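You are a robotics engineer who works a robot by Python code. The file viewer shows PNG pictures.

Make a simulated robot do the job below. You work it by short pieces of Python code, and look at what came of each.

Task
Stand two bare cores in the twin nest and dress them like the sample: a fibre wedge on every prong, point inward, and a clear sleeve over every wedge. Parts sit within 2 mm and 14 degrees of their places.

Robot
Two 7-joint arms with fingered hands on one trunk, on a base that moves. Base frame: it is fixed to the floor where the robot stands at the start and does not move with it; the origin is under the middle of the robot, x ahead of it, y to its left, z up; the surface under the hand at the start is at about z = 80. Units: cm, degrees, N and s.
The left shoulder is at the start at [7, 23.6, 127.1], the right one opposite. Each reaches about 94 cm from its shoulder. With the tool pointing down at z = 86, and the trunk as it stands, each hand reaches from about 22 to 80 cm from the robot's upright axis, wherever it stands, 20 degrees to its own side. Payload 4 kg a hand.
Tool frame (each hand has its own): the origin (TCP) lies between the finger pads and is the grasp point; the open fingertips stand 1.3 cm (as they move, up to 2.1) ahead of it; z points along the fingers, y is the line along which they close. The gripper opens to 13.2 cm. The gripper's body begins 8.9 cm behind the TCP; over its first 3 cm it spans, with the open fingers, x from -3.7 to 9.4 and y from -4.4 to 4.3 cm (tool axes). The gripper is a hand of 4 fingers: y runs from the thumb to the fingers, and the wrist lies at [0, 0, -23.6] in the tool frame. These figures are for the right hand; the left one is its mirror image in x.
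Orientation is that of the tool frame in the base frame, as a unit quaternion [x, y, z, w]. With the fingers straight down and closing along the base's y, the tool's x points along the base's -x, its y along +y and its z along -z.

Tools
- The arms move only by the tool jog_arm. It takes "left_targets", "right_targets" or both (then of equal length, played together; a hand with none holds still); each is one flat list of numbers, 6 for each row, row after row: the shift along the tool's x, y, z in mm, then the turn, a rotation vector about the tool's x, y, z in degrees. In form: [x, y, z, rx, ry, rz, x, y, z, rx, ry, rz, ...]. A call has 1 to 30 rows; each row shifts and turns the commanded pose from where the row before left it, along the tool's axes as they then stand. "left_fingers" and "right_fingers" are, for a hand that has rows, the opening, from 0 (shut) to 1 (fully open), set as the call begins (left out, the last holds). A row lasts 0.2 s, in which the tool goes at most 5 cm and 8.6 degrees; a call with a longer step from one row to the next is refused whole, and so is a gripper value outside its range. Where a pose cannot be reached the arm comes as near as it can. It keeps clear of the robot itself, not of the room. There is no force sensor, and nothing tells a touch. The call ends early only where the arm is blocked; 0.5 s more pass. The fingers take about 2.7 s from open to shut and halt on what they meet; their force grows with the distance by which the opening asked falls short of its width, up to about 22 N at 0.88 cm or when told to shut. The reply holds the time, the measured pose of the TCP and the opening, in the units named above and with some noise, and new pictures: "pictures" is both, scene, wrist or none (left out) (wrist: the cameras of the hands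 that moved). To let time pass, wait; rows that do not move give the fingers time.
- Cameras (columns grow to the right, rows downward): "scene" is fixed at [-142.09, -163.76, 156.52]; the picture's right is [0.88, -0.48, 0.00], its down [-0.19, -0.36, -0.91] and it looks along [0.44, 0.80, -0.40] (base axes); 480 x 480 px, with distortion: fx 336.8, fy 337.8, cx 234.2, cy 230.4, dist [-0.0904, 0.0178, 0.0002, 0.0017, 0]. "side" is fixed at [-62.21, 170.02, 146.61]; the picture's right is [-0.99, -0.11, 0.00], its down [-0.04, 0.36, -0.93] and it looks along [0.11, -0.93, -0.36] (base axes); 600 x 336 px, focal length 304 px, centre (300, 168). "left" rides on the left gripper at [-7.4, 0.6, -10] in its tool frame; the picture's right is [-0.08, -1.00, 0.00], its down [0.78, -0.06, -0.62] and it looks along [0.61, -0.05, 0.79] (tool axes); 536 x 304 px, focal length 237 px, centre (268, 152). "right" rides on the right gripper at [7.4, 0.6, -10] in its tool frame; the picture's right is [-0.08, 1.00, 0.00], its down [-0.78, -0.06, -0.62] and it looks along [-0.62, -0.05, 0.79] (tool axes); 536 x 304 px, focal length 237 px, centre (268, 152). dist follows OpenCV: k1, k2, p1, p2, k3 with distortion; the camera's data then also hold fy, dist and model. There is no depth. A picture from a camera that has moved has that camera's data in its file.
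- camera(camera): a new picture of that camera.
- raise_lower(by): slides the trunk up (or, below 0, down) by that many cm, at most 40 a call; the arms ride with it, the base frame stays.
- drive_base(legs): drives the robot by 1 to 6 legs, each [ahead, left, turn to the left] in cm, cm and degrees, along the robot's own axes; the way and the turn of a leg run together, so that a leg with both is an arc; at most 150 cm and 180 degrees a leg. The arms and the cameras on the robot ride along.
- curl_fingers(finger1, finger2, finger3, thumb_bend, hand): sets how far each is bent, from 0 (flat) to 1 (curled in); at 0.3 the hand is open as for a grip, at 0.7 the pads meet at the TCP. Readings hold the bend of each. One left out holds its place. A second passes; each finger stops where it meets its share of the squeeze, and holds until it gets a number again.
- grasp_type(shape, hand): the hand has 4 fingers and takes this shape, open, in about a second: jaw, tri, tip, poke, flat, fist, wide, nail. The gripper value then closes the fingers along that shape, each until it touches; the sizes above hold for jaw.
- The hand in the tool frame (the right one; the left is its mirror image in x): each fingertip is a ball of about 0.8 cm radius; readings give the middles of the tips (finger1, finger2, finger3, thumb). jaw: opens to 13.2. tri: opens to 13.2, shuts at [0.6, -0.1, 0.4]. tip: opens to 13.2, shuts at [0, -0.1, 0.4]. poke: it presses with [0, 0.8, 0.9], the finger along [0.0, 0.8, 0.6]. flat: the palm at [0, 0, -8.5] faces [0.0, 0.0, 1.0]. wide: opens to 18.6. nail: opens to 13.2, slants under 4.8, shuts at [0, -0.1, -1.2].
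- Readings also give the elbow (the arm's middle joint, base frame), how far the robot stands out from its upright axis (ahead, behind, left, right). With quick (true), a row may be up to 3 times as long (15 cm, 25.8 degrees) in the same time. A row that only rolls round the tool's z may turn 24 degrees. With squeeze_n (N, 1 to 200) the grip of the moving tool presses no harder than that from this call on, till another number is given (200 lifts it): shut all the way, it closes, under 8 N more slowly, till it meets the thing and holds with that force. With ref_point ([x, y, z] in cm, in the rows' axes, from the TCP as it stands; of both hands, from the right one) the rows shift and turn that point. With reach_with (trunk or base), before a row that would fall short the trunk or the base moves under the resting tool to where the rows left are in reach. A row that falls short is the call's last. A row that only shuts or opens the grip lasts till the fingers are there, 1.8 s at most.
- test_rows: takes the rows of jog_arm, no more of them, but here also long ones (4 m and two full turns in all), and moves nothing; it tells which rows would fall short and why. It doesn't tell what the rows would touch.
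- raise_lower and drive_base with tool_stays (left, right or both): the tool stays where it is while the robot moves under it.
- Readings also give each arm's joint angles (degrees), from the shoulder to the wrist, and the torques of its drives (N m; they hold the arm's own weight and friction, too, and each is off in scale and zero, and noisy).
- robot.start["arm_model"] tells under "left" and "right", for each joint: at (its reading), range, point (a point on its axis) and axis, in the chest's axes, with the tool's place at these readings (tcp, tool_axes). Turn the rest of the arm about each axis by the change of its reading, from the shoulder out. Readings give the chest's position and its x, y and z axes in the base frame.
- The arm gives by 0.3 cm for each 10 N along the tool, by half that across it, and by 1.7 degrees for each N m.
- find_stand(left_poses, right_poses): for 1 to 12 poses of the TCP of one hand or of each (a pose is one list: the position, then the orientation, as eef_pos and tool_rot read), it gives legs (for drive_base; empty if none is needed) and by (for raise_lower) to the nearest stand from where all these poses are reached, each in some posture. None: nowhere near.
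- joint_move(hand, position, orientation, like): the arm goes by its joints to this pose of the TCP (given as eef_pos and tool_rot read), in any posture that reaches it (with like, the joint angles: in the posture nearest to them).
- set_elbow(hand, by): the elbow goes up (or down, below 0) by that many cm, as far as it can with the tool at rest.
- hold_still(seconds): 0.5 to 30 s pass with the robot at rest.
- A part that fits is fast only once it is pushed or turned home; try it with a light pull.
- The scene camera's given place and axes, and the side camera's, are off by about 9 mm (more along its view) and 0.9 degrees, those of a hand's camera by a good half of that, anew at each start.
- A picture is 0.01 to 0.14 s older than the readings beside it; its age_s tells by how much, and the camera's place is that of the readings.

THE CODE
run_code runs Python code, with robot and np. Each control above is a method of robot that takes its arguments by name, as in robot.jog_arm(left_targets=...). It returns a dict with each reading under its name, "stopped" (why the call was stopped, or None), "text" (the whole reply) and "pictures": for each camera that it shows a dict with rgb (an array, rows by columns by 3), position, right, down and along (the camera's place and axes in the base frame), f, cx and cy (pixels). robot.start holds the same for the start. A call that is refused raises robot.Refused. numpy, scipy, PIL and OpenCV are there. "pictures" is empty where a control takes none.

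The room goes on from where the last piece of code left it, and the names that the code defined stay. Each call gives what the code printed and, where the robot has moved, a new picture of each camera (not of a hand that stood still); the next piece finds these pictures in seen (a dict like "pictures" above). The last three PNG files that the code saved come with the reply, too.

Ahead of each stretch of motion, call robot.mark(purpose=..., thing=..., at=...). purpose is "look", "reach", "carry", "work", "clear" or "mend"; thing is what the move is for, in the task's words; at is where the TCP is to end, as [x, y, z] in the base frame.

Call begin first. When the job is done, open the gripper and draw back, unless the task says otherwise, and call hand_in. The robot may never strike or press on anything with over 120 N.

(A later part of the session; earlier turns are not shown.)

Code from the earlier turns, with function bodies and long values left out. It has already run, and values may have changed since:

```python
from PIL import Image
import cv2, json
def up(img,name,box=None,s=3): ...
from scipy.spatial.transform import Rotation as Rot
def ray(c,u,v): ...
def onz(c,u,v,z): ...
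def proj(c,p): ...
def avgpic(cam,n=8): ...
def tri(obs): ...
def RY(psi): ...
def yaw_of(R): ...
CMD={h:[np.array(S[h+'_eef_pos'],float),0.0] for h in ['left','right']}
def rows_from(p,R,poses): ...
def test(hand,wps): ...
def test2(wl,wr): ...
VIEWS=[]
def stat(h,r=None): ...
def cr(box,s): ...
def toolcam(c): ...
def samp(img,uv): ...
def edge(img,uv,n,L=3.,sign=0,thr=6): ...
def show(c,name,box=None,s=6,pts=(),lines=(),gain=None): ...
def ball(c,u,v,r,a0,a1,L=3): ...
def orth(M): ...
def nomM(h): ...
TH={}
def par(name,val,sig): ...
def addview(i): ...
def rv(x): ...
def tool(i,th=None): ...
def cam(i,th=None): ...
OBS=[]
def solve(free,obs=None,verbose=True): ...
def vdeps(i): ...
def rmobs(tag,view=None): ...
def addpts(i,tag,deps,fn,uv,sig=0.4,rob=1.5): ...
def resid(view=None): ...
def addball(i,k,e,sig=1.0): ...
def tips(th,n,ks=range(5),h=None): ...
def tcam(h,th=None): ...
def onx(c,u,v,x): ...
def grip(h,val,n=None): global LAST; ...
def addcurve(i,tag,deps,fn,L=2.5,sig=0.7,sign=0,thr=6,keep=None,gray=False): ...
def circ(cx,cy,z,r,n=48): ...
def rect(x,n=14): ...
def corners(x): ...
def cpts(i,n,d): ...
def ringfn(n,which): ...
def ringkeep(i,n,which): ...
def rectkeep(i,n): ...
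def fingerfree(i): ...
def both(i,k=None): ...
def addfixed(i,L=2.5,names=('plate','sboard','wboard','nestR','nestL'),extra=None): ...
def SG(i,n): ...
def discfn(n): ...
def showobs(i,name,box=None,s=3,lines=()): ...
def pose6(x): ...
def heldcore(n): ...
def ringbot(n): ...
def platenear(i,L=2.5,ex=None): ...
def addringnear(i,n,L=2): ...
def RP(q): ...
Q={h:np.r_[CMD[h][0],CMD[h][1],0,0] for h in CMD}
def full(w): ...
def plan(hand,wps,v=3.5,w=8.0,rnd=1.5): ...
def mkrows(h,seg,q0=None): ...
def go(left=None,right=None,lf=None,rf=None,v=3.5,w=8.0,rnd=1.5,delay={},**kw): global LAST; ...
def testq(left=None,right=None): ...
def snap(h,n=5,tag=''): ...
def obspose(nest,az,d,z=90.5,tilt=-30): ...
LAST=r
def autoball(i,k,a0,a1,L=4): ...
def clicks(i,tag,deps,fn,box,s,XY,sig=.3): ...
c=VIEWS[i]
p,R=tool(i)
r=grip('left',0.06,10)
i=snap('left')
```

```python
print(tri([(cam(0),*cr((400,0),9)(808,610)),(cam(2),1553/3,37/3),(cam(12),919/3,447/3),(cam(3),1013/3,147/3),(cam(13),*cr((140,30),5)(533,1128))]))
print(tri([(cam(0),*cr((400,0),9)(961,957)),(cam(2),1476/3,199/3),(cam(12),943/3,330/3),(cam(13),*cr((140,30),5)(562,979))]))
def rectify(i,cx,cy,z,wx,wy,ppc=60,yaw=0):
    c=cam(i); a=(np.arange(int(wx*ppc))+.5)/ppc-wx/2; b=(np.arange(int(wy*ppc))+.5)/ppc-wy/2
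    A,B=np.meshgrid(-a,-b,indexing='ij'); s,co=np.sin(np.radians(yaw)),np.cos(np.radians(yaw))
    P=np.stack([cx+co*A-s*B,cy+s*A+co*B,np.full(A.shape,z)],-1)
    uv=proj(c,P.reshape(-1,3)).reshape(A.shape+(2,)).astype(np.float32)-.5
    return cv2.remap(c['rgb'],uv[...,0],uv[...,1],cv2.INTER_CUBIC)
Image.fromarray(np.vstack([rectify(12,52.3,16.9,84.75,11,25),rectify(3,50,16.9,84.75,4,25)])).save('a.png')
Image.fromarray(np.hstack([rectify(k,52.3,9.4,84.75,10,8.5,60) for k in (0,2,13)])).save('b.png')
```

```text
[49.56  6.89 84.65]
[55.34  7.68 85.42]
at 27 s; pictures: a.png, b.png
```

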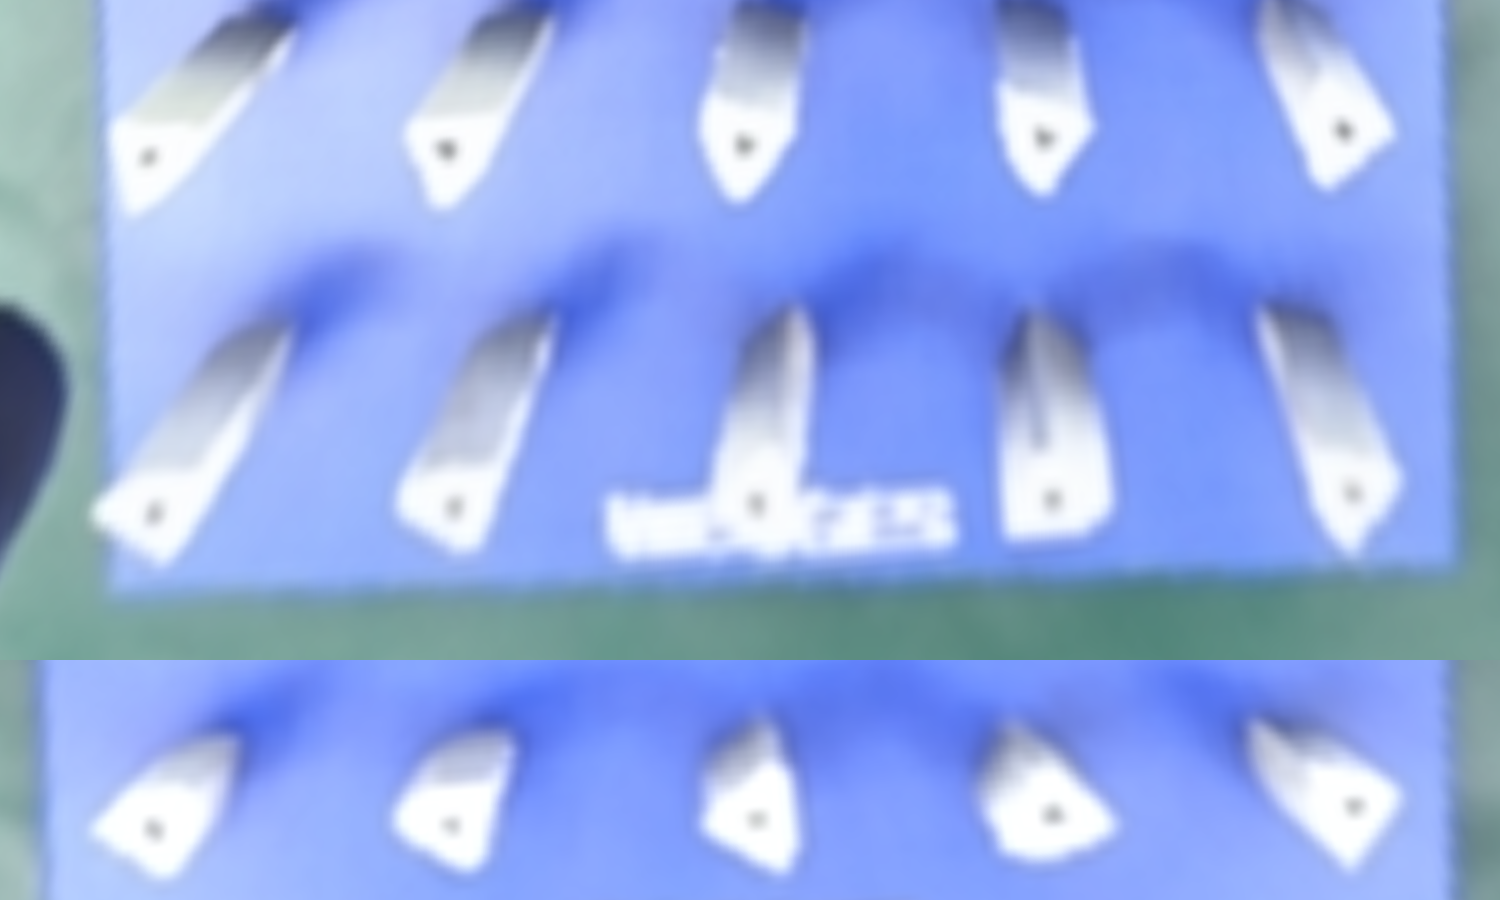

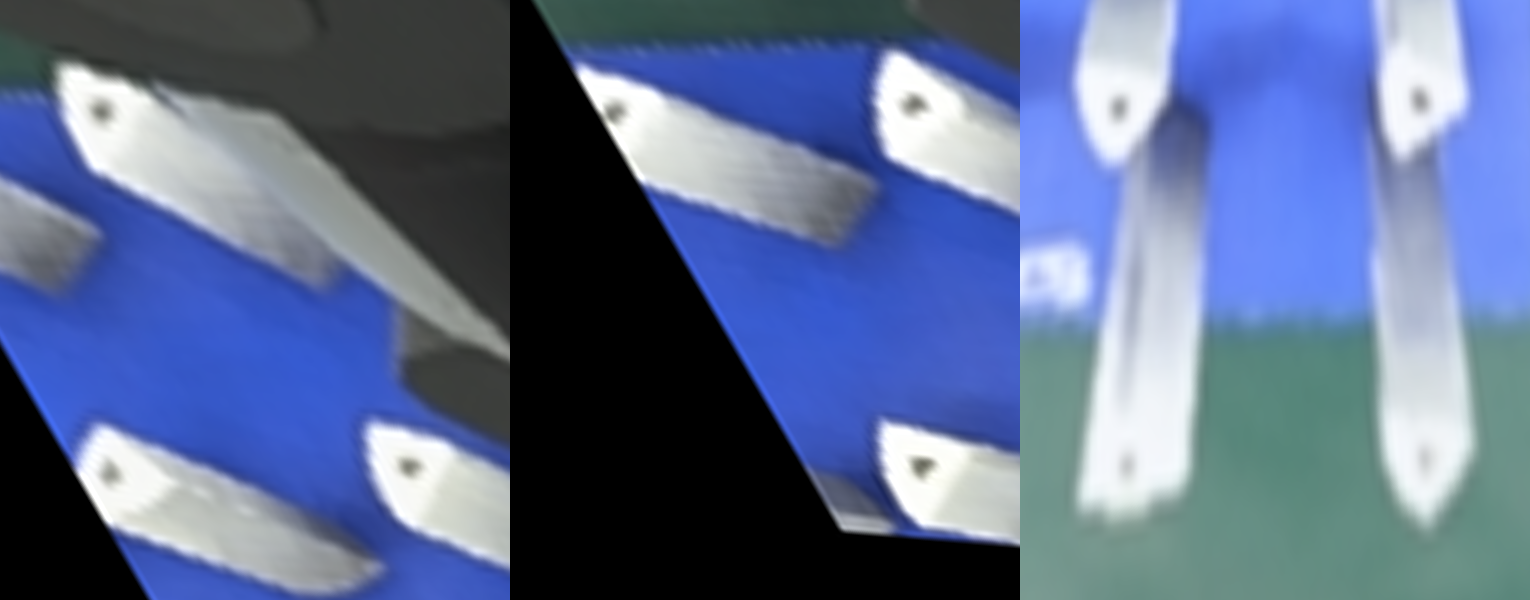

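```python
from scipy.spatial import ConvexHull
RP0=1.157; NA=6
def section(d):
    """d=[x_apex, face offset, R]: from the core's centre; returns polygon about the prong axis, CCW"""
    xa,g,R=d[:3]; t=np.radians(36); b=max(xa*np.tan(t)-g/np.cos(t),0.01); am=t-np.arcsin(g/R)
    a=np.linspace(-am,am,NA+1)
    return np.vstack([[xa,b],[xa,-b],np.c_[R*np.cos(a),R*np.sin(a)]])-[RP0,0]
def prism(d,x):
    """x: pose of bottom centre (on prong axis): x,y,z,yaw,rx,ry"""
    s=section(d); n=len(s); V=np.vstack([np.c_[s,np.zeros(n)],np.c_[s,np.full(n,d[3])]]); p,R=pose6(x)
    return V@R.T+p
def hulledges(c,V):
    uv=proj(c,V); hv=ConvexHull(uv).vertices; return [(hv[k],hv[(k+1)%len(hv)]) for k in range(len(hv))],uv
def addedges(i,tag,deps,vfn,edges=None,step=1.5,margin=1.0,**kw):
    c=cam(i); V=vfn(TH); E,uv=hulledges(c,V)
    if edges is not None: E=edges(c,V,E)
    n=len(V)//2; A=[];B=[];T=[]
    for a,b in E:
        Ln=np.linalg.norm(uv[a]-uv[b]); arc=(a//n==b//n and a%n>=2 and b%n>=2)
        m=0.3 if arc else margin
        if Ln<2*m+.2: continue
        k=max(1,int((Ln-2*m)/step+.5))
        for t in ((np.arange(k)+.5)/k*(Ln-2*m)+m)/Ln: A.append(a);B.append(b);T.append(t)
    A=np.array(A,int);B=np.array(B,int);T=np.array(T)[:,None]
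    def fn(th,c):
        V=vfn(th); D=V[B]-V[A]; return V[A]+T*D,D/np.linalg.norm(D,axis=1)[:,None]
    return addcurve(i,tag,deps,fn,**kw)
def wire(c,V):
    n=len(V)//2; uv=proj(c,V); k=list(range(n))+[0]
    return [uv[k],uv[np.array(k)+n]]+[uv[[j,j+n]] for j in (0,1,2,n-1)]
def silmask(c,V,box,s=4):
    uv=proj(c,V); hv=ConvexHull(uv).vertices; m=np.zeros(((box[3]-box[1])*s,(box[2]-box[0])*s),np.uint8)
    cv2.fillConvexPoly(m,(((uv[hv]-box[:2])*s-.5)*16).astype(np.int32),255,cv2.LINE_8,4)
    return cv2.resize(m,(box[2]-box[0],box[3]-box[1]),interpolation=cv2.INTER_AREA)/255.
par('wdim',[0.5,0.15,1.85,4.0],np.array([.15,.08,.15,.3]))
yb=np.radians(1.2); ex=np.array([np.cos(yb),np.sin(yb)]); ey=np.array([-ex[1],ex[0]])
WB=[np.array([49.56,6.89])+ex*6*(k//5)+ey*5*(k%5) for k in range(10)]
def wpose(th,k): x=th['w%d'%k]; return [x[0],x[1],th['wboard'][2],x[2],0,0]
for k in range(10):
    sc=[]
    for a in range(0,360,4):
        V=prism(TH['wdim'],[*WB[k],TH['wboard'][2],a,0,0]); tot=0
        for i in (3,12):
            c=cam(i); uv=proj(c,V); m0=proj(c,[[*WB[k],82.7]])[0]; box=np.array([m0[0]-14,max(m0[1]-18,0),m0[0]+14,m0[1]+18]).astype(int)
            if box[3]<6: continue
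            im=c['rgb'][box[1]:box[3],box[0]:box[2]].astype(float); g=-(im[...,2]-im[...,0]); g=np.clip((g-np.percentile(g,40))/(np.percentile(g,97)-np.percentile(g,40)),0,1)
            tot+=((silmask(c,V,box)-g)**2).sum()
        sc.append(tot)
    sc=np.array(sc); loc=[j for j in np.argsort(sc) if sc[j]<=sc[j-1] and sc[j]<=sc[(j+1)%90]][:3]
    print(k,WB[k],[(j*4,round(sc[j],1)) for j in loc]); par('w%d'%k,[*WB[k],loc[0]*4],np.array([.3,.3,30]))
show(cam(12),'a.png',(135,75,335,165),8,lines=[sum([wire(cam(12),prism(TH['wdim'],wpose(TH,k))) for k in range(10)],[])])
```

```text
0 [49.56  6.89] [(np.int64(116), np.float64(80.9)), (np.int64(248), np.float64(86.7)), (np.int64(232), np.float64(86.9))]
1 [49.46 11.89] [(np.int64(200), np.float64(75.6)), (np.int64(320), np.float64(105.8)), (np.int64(80), np.float64(121.2))]
2 [49.35 16.89] [(np.int64(276), np.float64(187.2)), (np.int64(284), np.float64(187.3)), (np.int64(268), np.float64(188.0))]
3 [49.25 21.89] [(np.int64(32), np.float64(61.1)), (np.int64(136), np.float64(72.5)), (np.int64(260), np.float64(74.1))]
4 [49.14 26.89] [(np.int64(40), np.float64(106.0)), (np.int64(248), np.float64(118.0)), (np.int64(128), np.float64(135.9))]
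5 [55.56  7.02] [(np.int64(104), np.float64(55.3)), (np.int64(224), np.float64(60.8)), (np.int64(320), np.float64(70.4))]
6 [55.45 12.01] [(np.int64(248), np.float64(48.8)), (np.int64(240), np.float64(49.2)), (np.int64(112), np.float64(51.0))]
7 [55.35 17.01] [(np.int64(104), np.float64(39.4)), (np.int64(240), np.float64(41.3)), (np.int64(140), np.float64(58.5))]
8 [55.24 22.01] [(np.int64(240), np.float64(35.8)), (np.int64(128), np.float64(62.6)), (np.int64(44), np.float64(67.7))]
9 [55.14 27.01] [(np.int64(232), np.float64(65.8)), (np.int64(28), np.float64(91.7)), (np.int64(44), np.float64(92.1))]
at 27 s; pictures: a.png
```

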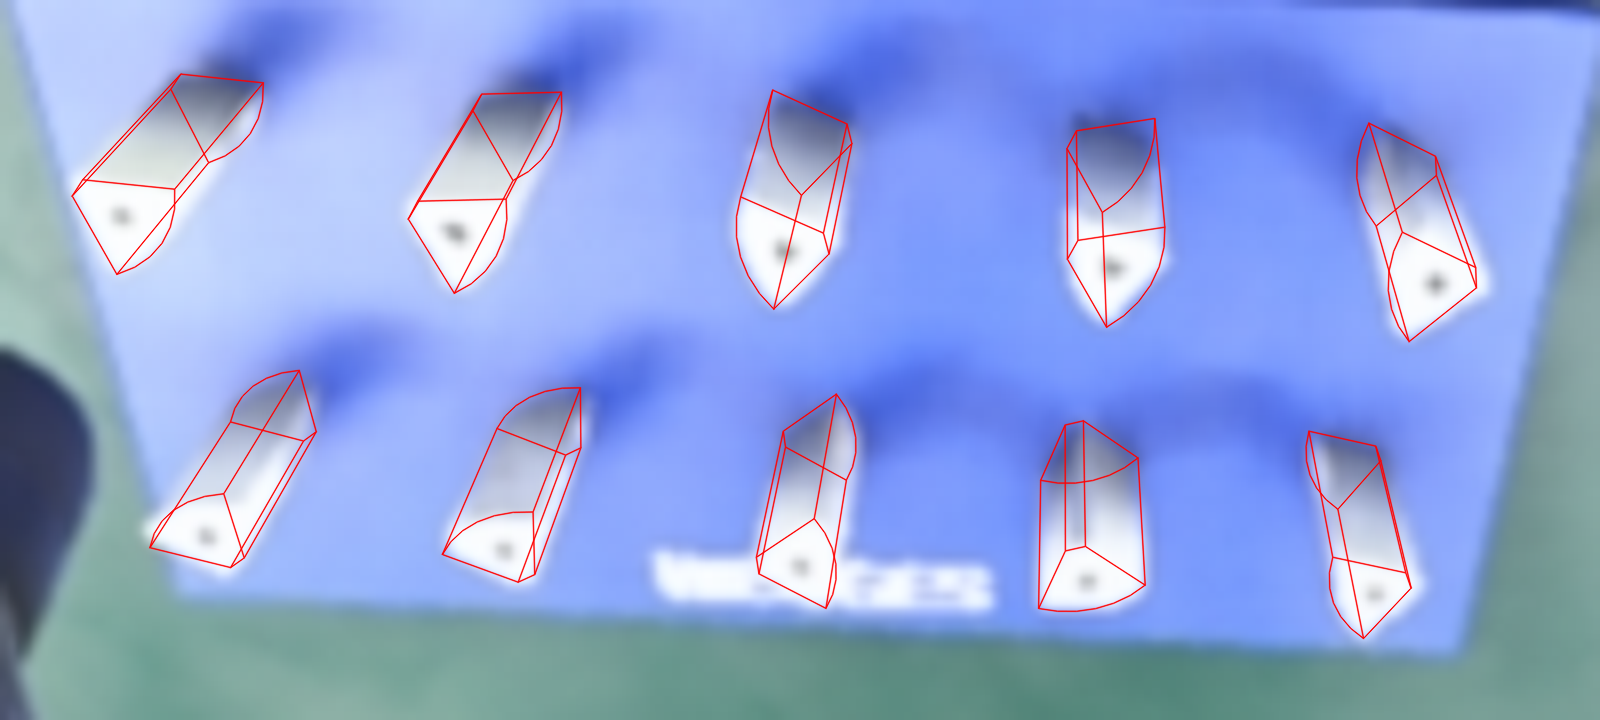

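```python
psi=40; u=np.array([np.cos(np.radians(psi)),np.sin(np.radians(psi))]); w=np.array([-u[1],u[0]])
xy=TH['nestL']-0.45*u+0.1*w+[0.08,0]
robot.mark(purpose='carry',thing='bare core',at=[float(xy[0]),float(xy[1]),87.0])
p=Q['left']
r=go(left=[([p[0],p[1],93,5.2],2.2),[xy[0]+1,xy[1]+.7,92.6,psi],([xy[0],xy[1],88.6,psi],2)],v=3)
print(r['left_fingertips'])
i=snap('left'); j=snap('right')
addfixed(i,L=3,names=('plate','nestR','wboard'))
showobs(i,'a.png',s=3); show(cam(i),'b.png',(200,40,350,190),8); show(cam(j),'c.png',(250,100,370,200),10)
```

```text
left cmd [50.73 -6.39 88.6 ] 40.0 err [-0.34  0.04  0.28] rot [-0.16  0.43 -0.12] grip 1.12 j7 -44.9 t 30.7
[[-2.29, 8.37, 0.16], [-0.03, 1.13, 0.51], [2.28, 8.42, 0.21], [-0.03, -1.38, 0.28]]
view 15 left 
view 16 right
at 31 s; pictures: scene, left, side, a.png, b.png, c.png
```

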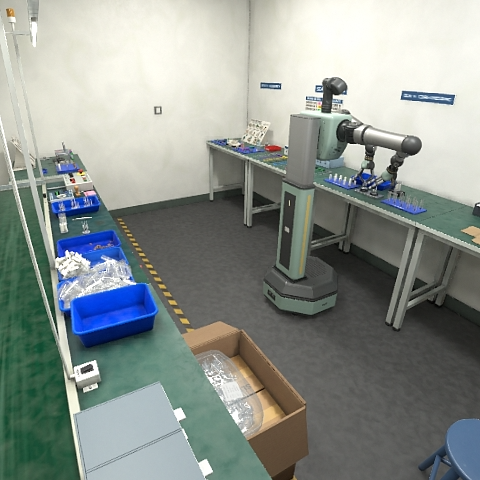

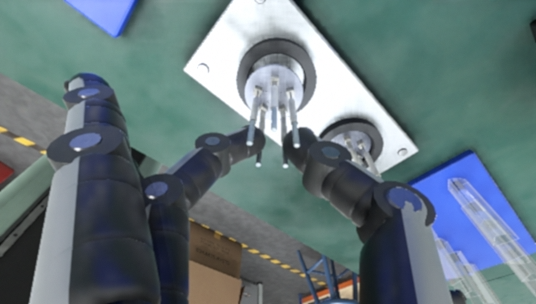

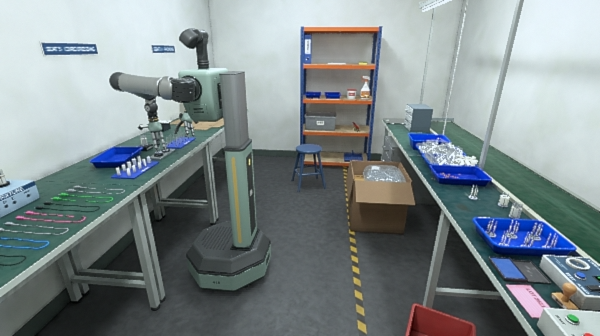

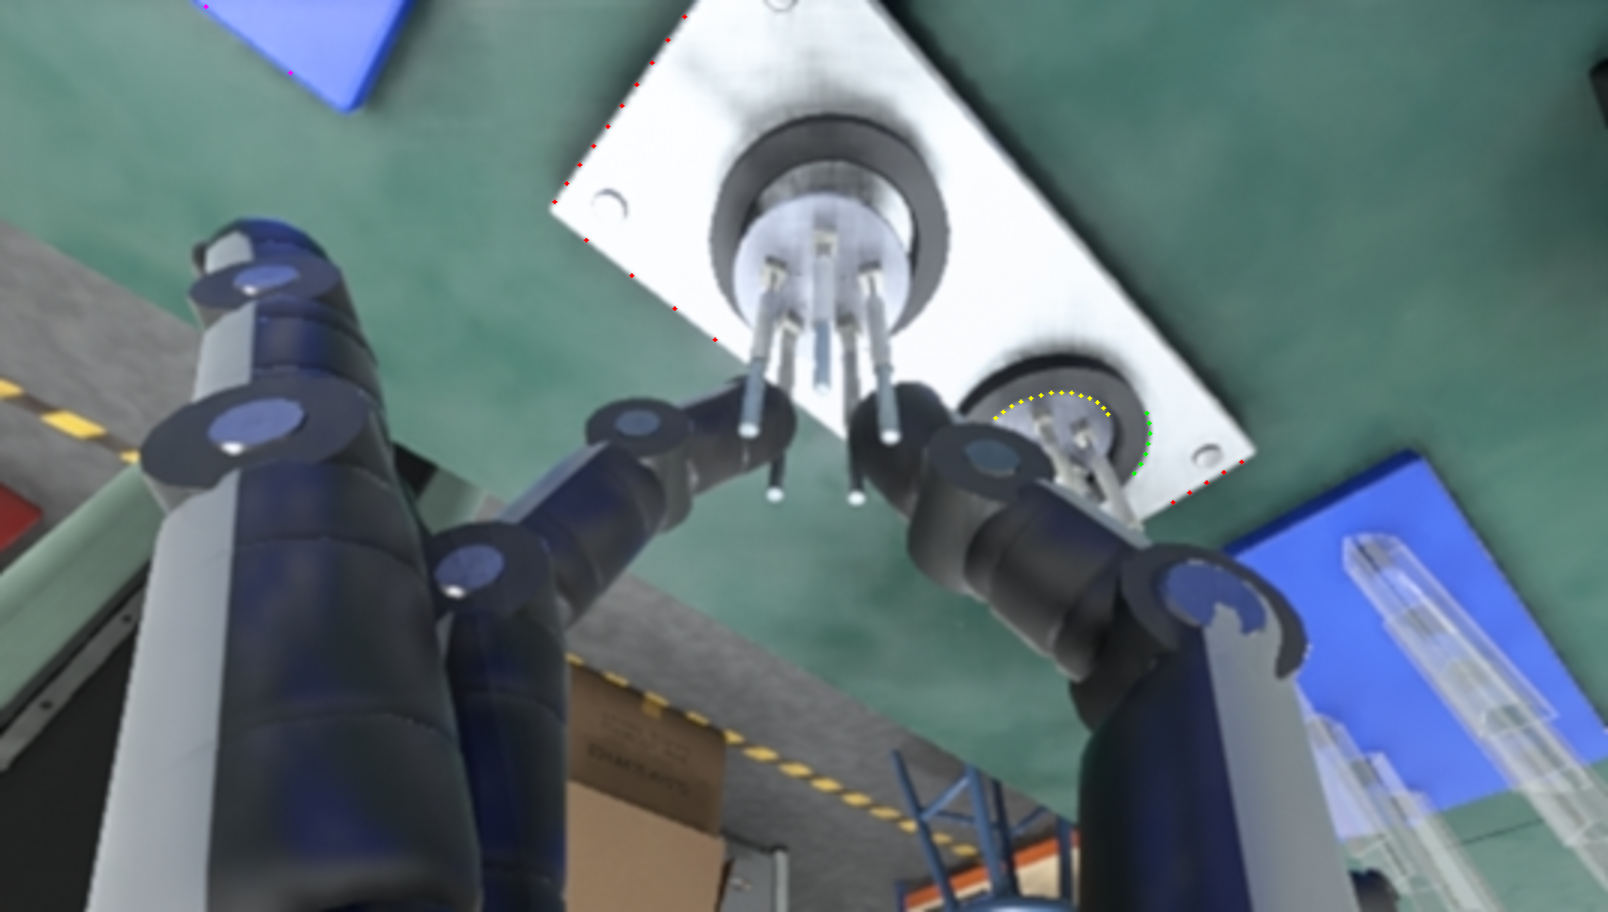

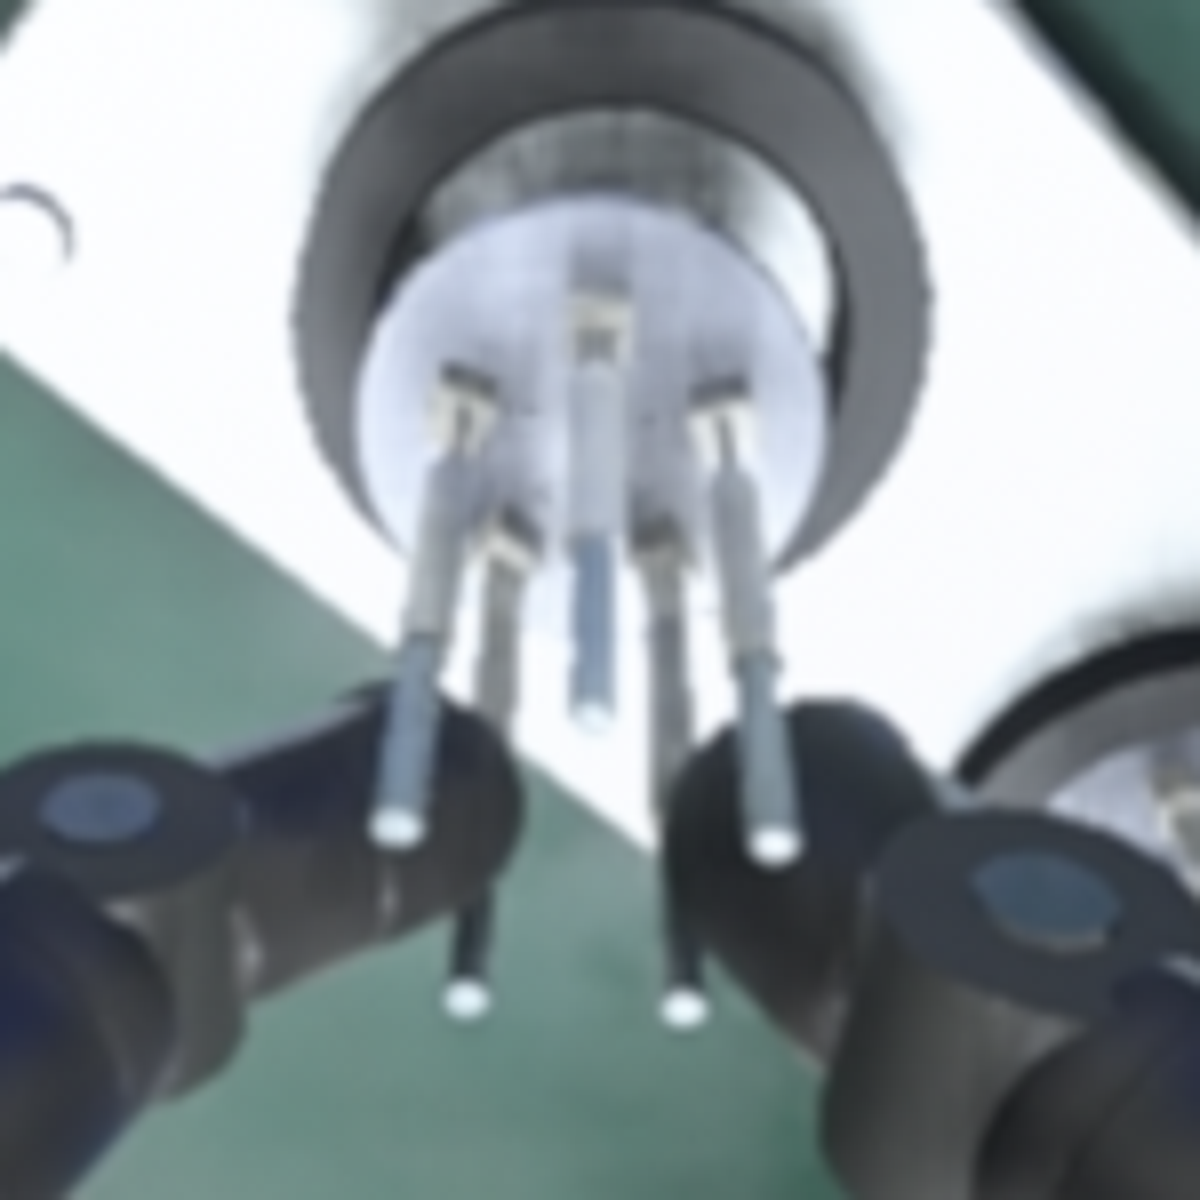

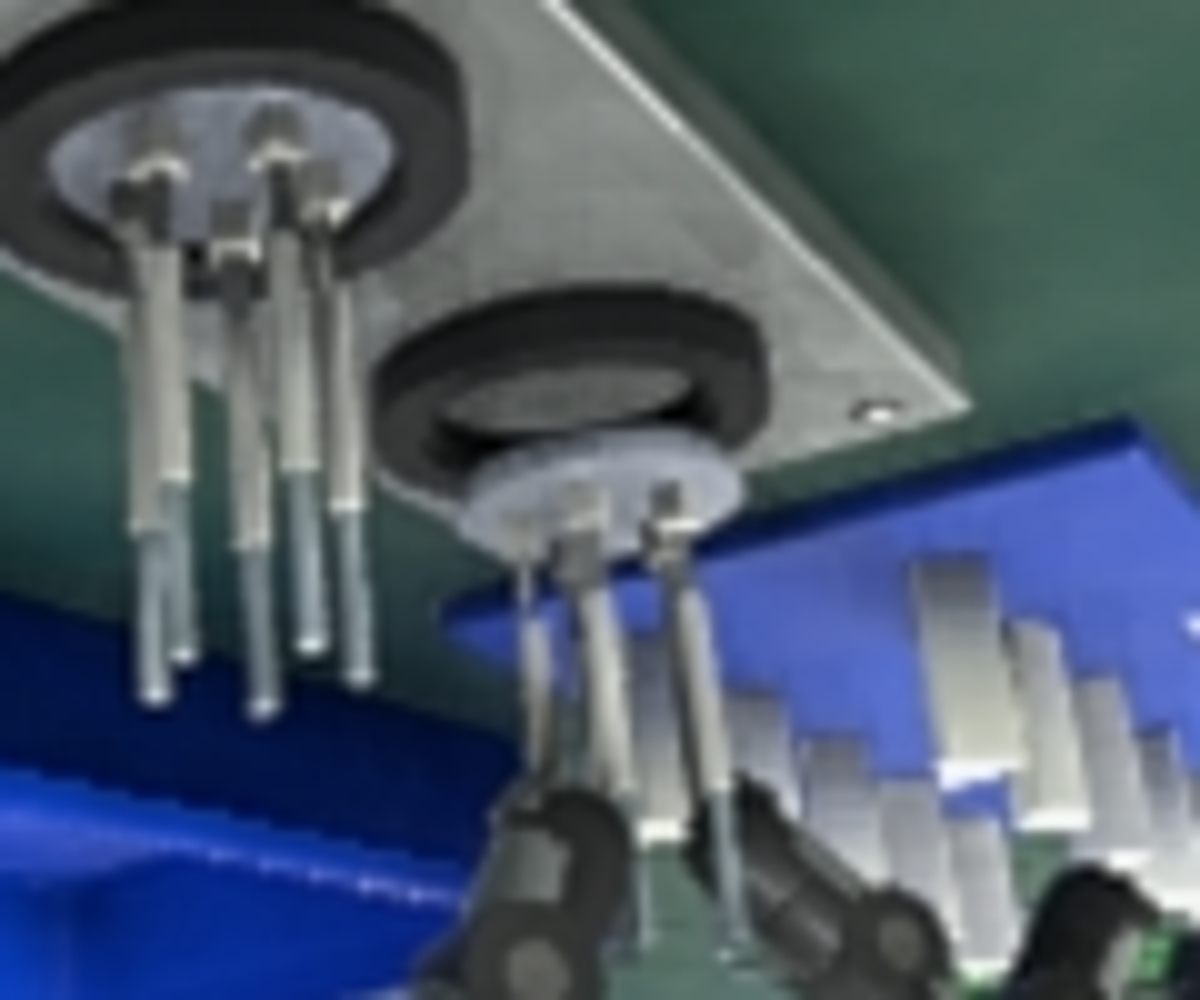

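```python
par('hB',[50.95,-6.1,83.4,42,0,0],np.array([1,1,1,20,5,5.]))
tf,df=heldcore('hB')
clicks(15,'hBt',['hB','coredim'],tf,(200,40),8,[(396,828),(466,999),(684,1008),(775,845),(592,713)])
clicks(16,'tipsR',['coreR','coredim'],lambda th:tips(th,'coreR'),(250,100),10,[(154,696),(182,655),(262,708),(311,643),(360,677)])
cpts(15,'plate',{2:(550,208),3:None} if False else {2:(550,208),0:(1257,453)})
rmobs('plateC',15)
solve(list(TH),verbose=False)
for rep in range(2):
    L=3 if rep==0 else 1.5
    addcurve(15,'hBd',['hB','coredim'],df,L=L,keep=both(15,lambda uv,P:uv[:,1]<106),thr=10)
    addcurve(16,'hBd',['hB','coredim'],df,L=L,keep=both(16),thr=10)
    addfixed(15,L=L,names=('plate','nestR','wboard','sboard')); addringnear(15,'nestL'); addringnear(15,'nestR')
    addcurve(15,'nestLo',['nestL','ring'],ringfn('nestL','o'),1.5,keep=both(15,lambda uv,P:(uv[:,1]>80)&(uv[:,1]<106)),sign=SG(15,'nestL'))
    addfixed(16,L=L,names=('plate','nestR','sboard')); rmobs('nestRi',16); addringnear(16,'nestL'); addringnear(16,'nestR')
    solve(list(TH),verbose=False)
for k in ('camleft','camright','hB','nestL','coreR','v15','v16'): print(k,np.round(TH[k],3).tolist())
resid(15);resid(16)
def perr(i): c=VIEWS[i];p,R=tool(i); print(i,c['hand'],'cmd',p-c['cmd'][0],'read',p-c['pr'],'campl',p-c['pc'],'rot',(Rot.from_matrix(R)*RP(c['q']).inv()).as_rotvec(degrees=True))
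perr(15);perr(16);perr(11)
showobs(15,'a.png',(170,20,430,190),6); print(LAST['text'])
```

```text
camleft [0.118, 0.36, 0.26, -0.001, 0.034, -0.084]
camright [-0.636, -0.085, -0.086, -0.207, -0.174, 0.331]
hB [50.749, -6.18, 83.333, 42.387, -1.626, -0.378]
nestL [51.064, -6.156]
coreR [51.277, -15.087, 81.562, 62.517]
v15 [-0.041, -0.02, 0.016, -0.008, 0.017, -0.014]
v16 [-0.039, -0.016, -0.046, -0.0, 0.035, 0.007]
15 hBt 10 rms 0.21 | 15 hBd 29 rms 0.34 | 15 plate 19 rms 0.34 | 15 nestRo 7 rms 0.20 | 15 nestRi 14 rms 0.51 | 15 wboard 1 rms 0.14 | 15 sboard 16 rms 0.22 | 15 nestLb 15 rms 0.22 | 15 nestRb 15 rms 0.28 | 15 nestLo 12 rms 0.11 | 
16 tipsR 10 rms 0.12 | 16 hBd 39 rms 0.34 | 16 plate 20 rms 0.42 | 16 nestRo 21 rms 0.20 | 16 sboard 18 rms 0.17 | 16 nestLb 23 rms 0.12 | 16 nestRb 21 rms 0.08 | 
15 left cmd [-0.31 -0.01  0.23] read [ 0.02 -0.05 -0.05] campl [ 0.16 -0.   -0.13] rot [-0.11  0.27 -0.11]
16 right cmd [-0.11 -0.11  0.01] read [ 0.03 -0.03 -0.12] campl [-0.04  0.09 -0.03] rot [0.06 0.13 0.12]
11 right cmd [-0.05 -0.09  0.01] read [ 0.07 -0.03 -0.12] campl [ 0.01  0.09 -0.03] rot [0.09 0.14 0.11]
clock: 30.7
left_eef_pos: [50.39, -6.35, 88.88]
left_tool_rot: [-0.341, 0.94, 0.0, -0.004]
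left_grip_width: 1.12
left_shape: tip
left_bend: [0.19, 0.68, 0.19, 0.67]
left_fingertips: [[-2.29, 8.37, 0.16], [-0.03, 1.13, 0.51], [2.28, 8.42, 0.21], [-0.03, -1.38, 0.28]]
left_joint angles: [97.5, -0.4, -110.7, 95.1, -68.4, 5.8, -44.9]
left_joint torques: [16.31, 2.61, 9.44, -1.07, -0.05, -0.05, 0.01]
left_elbow: [48.04, 20.36, 130.49]
right_eef_pos: [44.61, -26.55, 90.63]
right_tool_rot: [-0.484, 0.836, 0.131, 0.223]
right_grip_width: 10.47
right_shape: tip
right_bend: [0.01, 0.38, 0.03, 0.38]
right_fingertips: [[2.26, 10.29, -1.11], [-0.01, 6.15, 0.55], [-2.39, 10.06, -1.01], [0.01, -6.3, 0.41]]
right_joint angles: [105.1, 89.3, -126.3, 134.9, -45.8, -4.6, -21.6]
right_joint torques: [5.9, -1.82, 5.92, 2.22, 0.77, 0.13, -0.04]
right_elbow: [16.79, -58.1, 126.03]
left joints allow a turn about the tool's z of: [140.0, -220.0]
trunk travel left (down, up): [-75.0, 19.0]
robot x, y, heading: [6.11, -0.07, 0.0]
stands out: [52.2, 28.8, 29.9, 65.6]
chest position: [6.56, -0.29, 126.77]
chest axes: [[1.0, 0.0, -0.0029], [0.0, 1.0, 0.0019], [0.0029, -0.0019, 1.0]]
at 31 s; pictures: a.png
```

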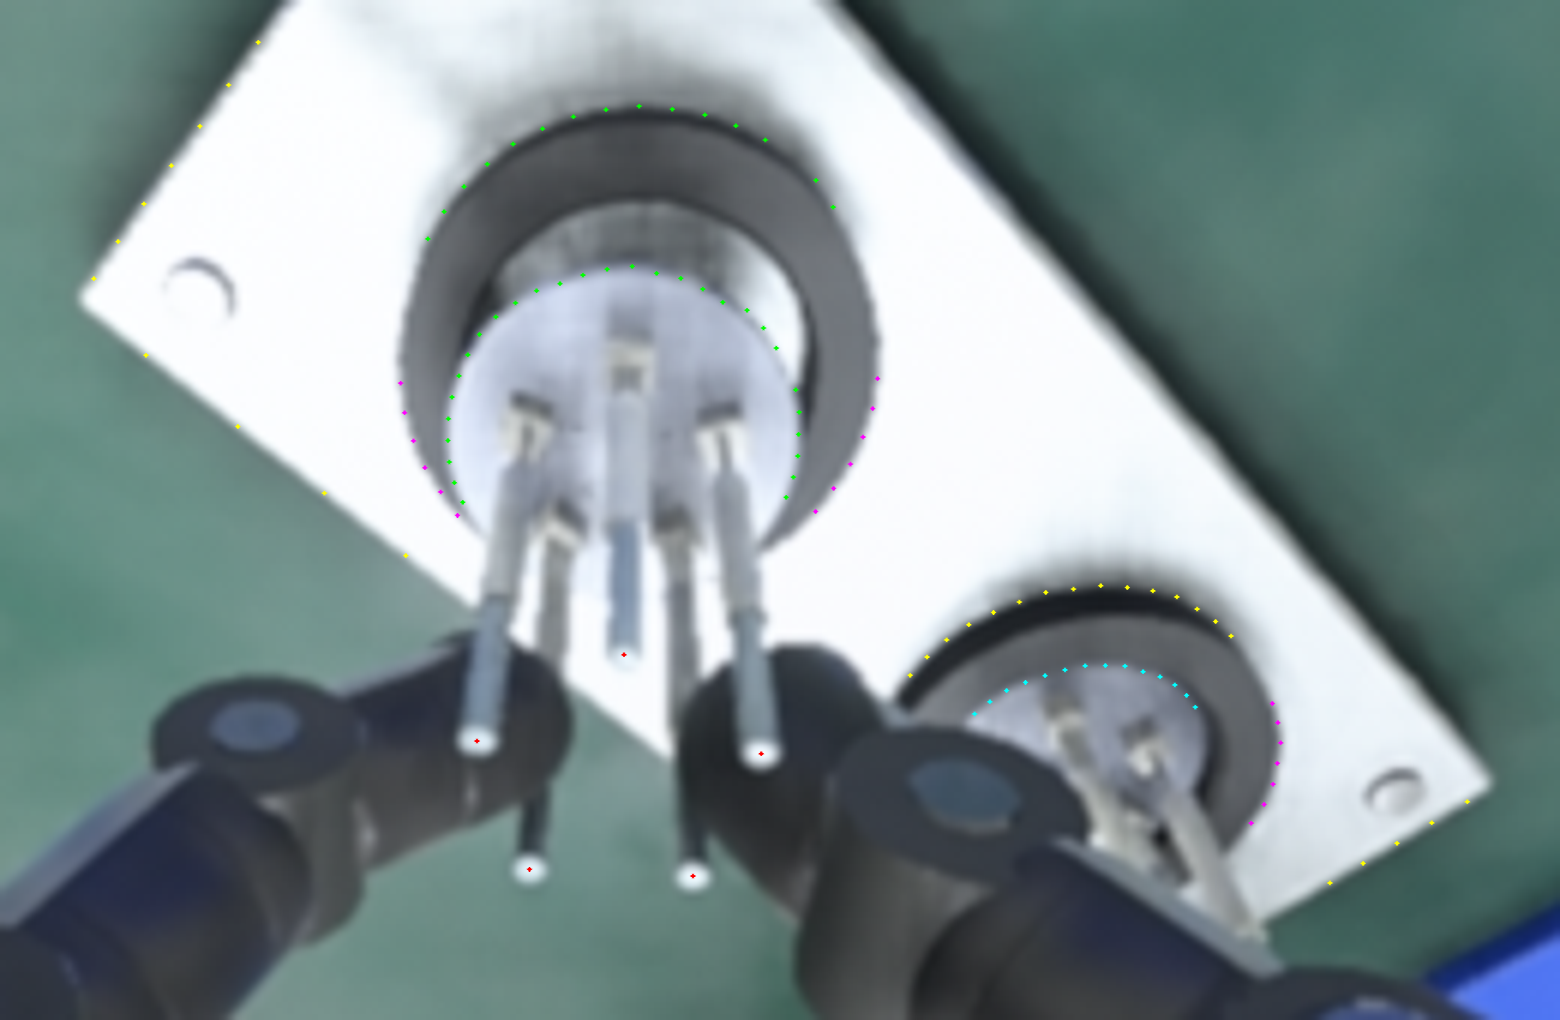

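```python
_av=addview
def snap(h,n=4,tag=''):
    c,_=avgpic(h,n); c['hand']=h; c['cmd']=(CMD[h][0].copy(),CMD[h][1]); c['q']=Q[h].copy(); c['read']=LAST; c['tag']=tag
    VIEWS.append(c); i=len(VIEWS)-1; addview(i)
    c['p0']=0.55*c['pr']+0.35*c['pc']+0.1*c['cmd'][0]
    c['R0']=Rot.concatenate([c['Rc'],c['Rr'],RP(c['q'])]).mean(weights=[.45,.45,.1]).as_matrix()
    return i
p=Q['left'].copy(); p[:3]+=[0.31,0.035,-0.7]
r=go(left=[(p,0.5)],rnd=1)
i=snap('left'); j=snap('right')
par('hB2',TH['hB']+[.3,0.03,-.7,0,0,0],np.array([1,1,1,20,5,5.])); tf,df=heldcore('hB2')
o=[o for o in OBS if o['view']==15 and o['tag']=='hBt'][0]
for rep in range(3):
    L=3 if rep==0 else 1.5
    addcurve(i,'hBd',['hB2','coredim'],df,L=L,keep=both(i,lambda uv,P:uv[:,1]<106),thr=10)
    addcurve(j,'hBd',['hB2','coredim'],df,L=L,keep=both(j),thr=10)
    addfixed(i,L=L,names=('plate','nestR','wboard','sboard')); rmobs('nestRi',i); addringnear(i,'nestL',L); addringnear(i,'nestR',L)
    addcurve(i,'nestLo',['nestL','ring'],ringfn('nestL','o'),L,keep=both(i,lambda uv,P:(uv[:,1]>80)&(uv[:,1]<106)),sign=SG(i,'nestL'))
    addfixed(j,L=L,names=('plate','nestR','sboard')); rmobs('nestRi',j); addringnear(j,'nestL'); addringnear(j,'nestR')
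    solve(['v%d'%i,'v%d'%j,'hB2'],verbose=False)
print(TH['hB2'],TH['nestL']); perr(i);perr(j); resid(i); resid(j)
```

```text
left cmd [51.04 -6.36 87.9 ] 40.0 err [-0.18 -0.08  0.17] rot [-0.16  0.43 -0.12] grip 1.12 j7 -45.9 t 31.5
[51.15 -6.2  82.5  40.8  -0.   -1.82] [51.06 -6.16]
17 left cmd [-0.21 -0.07  0.1 ] read [-0.04  0.01 -0.07] campl [ 0.1   0.04 -0.08] rot [-0.18  0.39 -0.11]
18 right cmd [-0.12 -0.12  0.03] read [ 0.02 -0.04 -0.1 ] campl [-0.05  0.08 -0.02] rot [0.07 0.16 0.08]
17 hBd 29 rms 0.25 | 17 plate 19 rms 0.31 | 17 nestRo 5 rms 0.15 | 17 wboard 2 rms 0.66 | 17 sboard 14 rms 0.11 | 17 nestLb 16 rms 0.30 | 17 nestRb 13 rms 0.23 | 17 nestLo 11 rms 0.17 | 
18 hBd 42 rms 0.36 | 18 plate 24 rms 0.44 | 18 nestRo 21 rms 0.21 | 18 sboard 18 rms 0.18 | 18 nestLb 23 rms 0.09 | 18 nestRb 21 rms 0.07 |
at 32 s; pictures: scene, left, side
```

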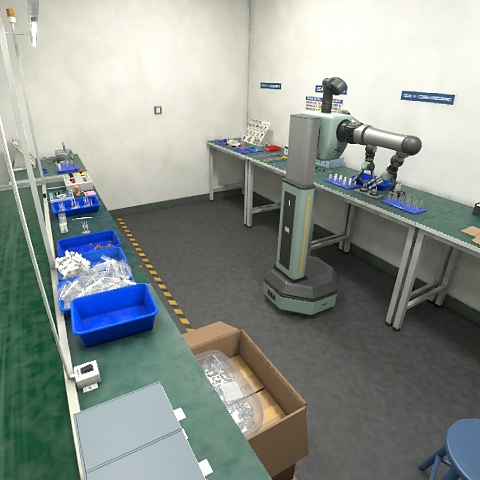

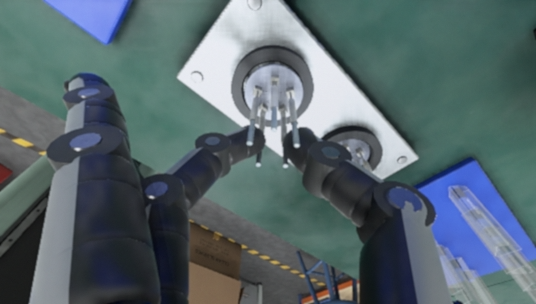

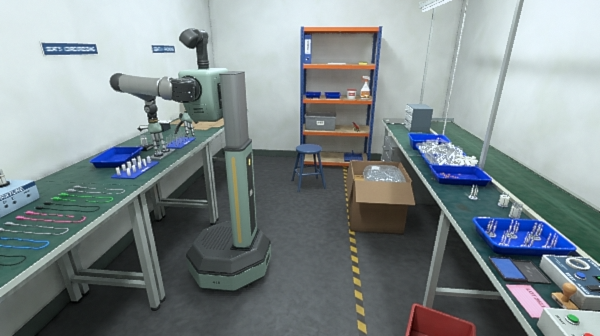

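```python
c2,_=avgpic('left',4)
g=lambda c:cv2.cvtColor(c['rgb'],cv2.COLOR_RGB2GRAY).astype(np.float32)[0:110,160:240]
print(cv2.phaseCorrelate(g(VIEWS[17]),g(c2)),c2['position'],VIEWS[17]['position'])
p=Q['left'].copy(); p[:3]+=[-0.08,0.04,-0.05]; p2=p.copy(); p2[2]-=0.9
r=go(left=[(p,0.1),(p2,0.4)],rnd=1)
i=snap('left'); j=snap('right')
show(cam(i),'a.png',(200,30,350,180),7); show(cam(j),'b.png',(250,100,370,200),9)
```

```text
((-0.029729456623435624, -0.008291134710695758), 0.9948841345310211) [56.16 -1.27 98.02] [56.16 -1.27 98.02]
left cmd [50.96 -6.32 86.95] 40.0 err [-0.19 -0.06  0.3 ] rot [-0.16  0.43 -0.12] grip 1.13 j7 -46.1 t 32.9
at 33 s; pictures: scene, left, side, a.png, b.png
```

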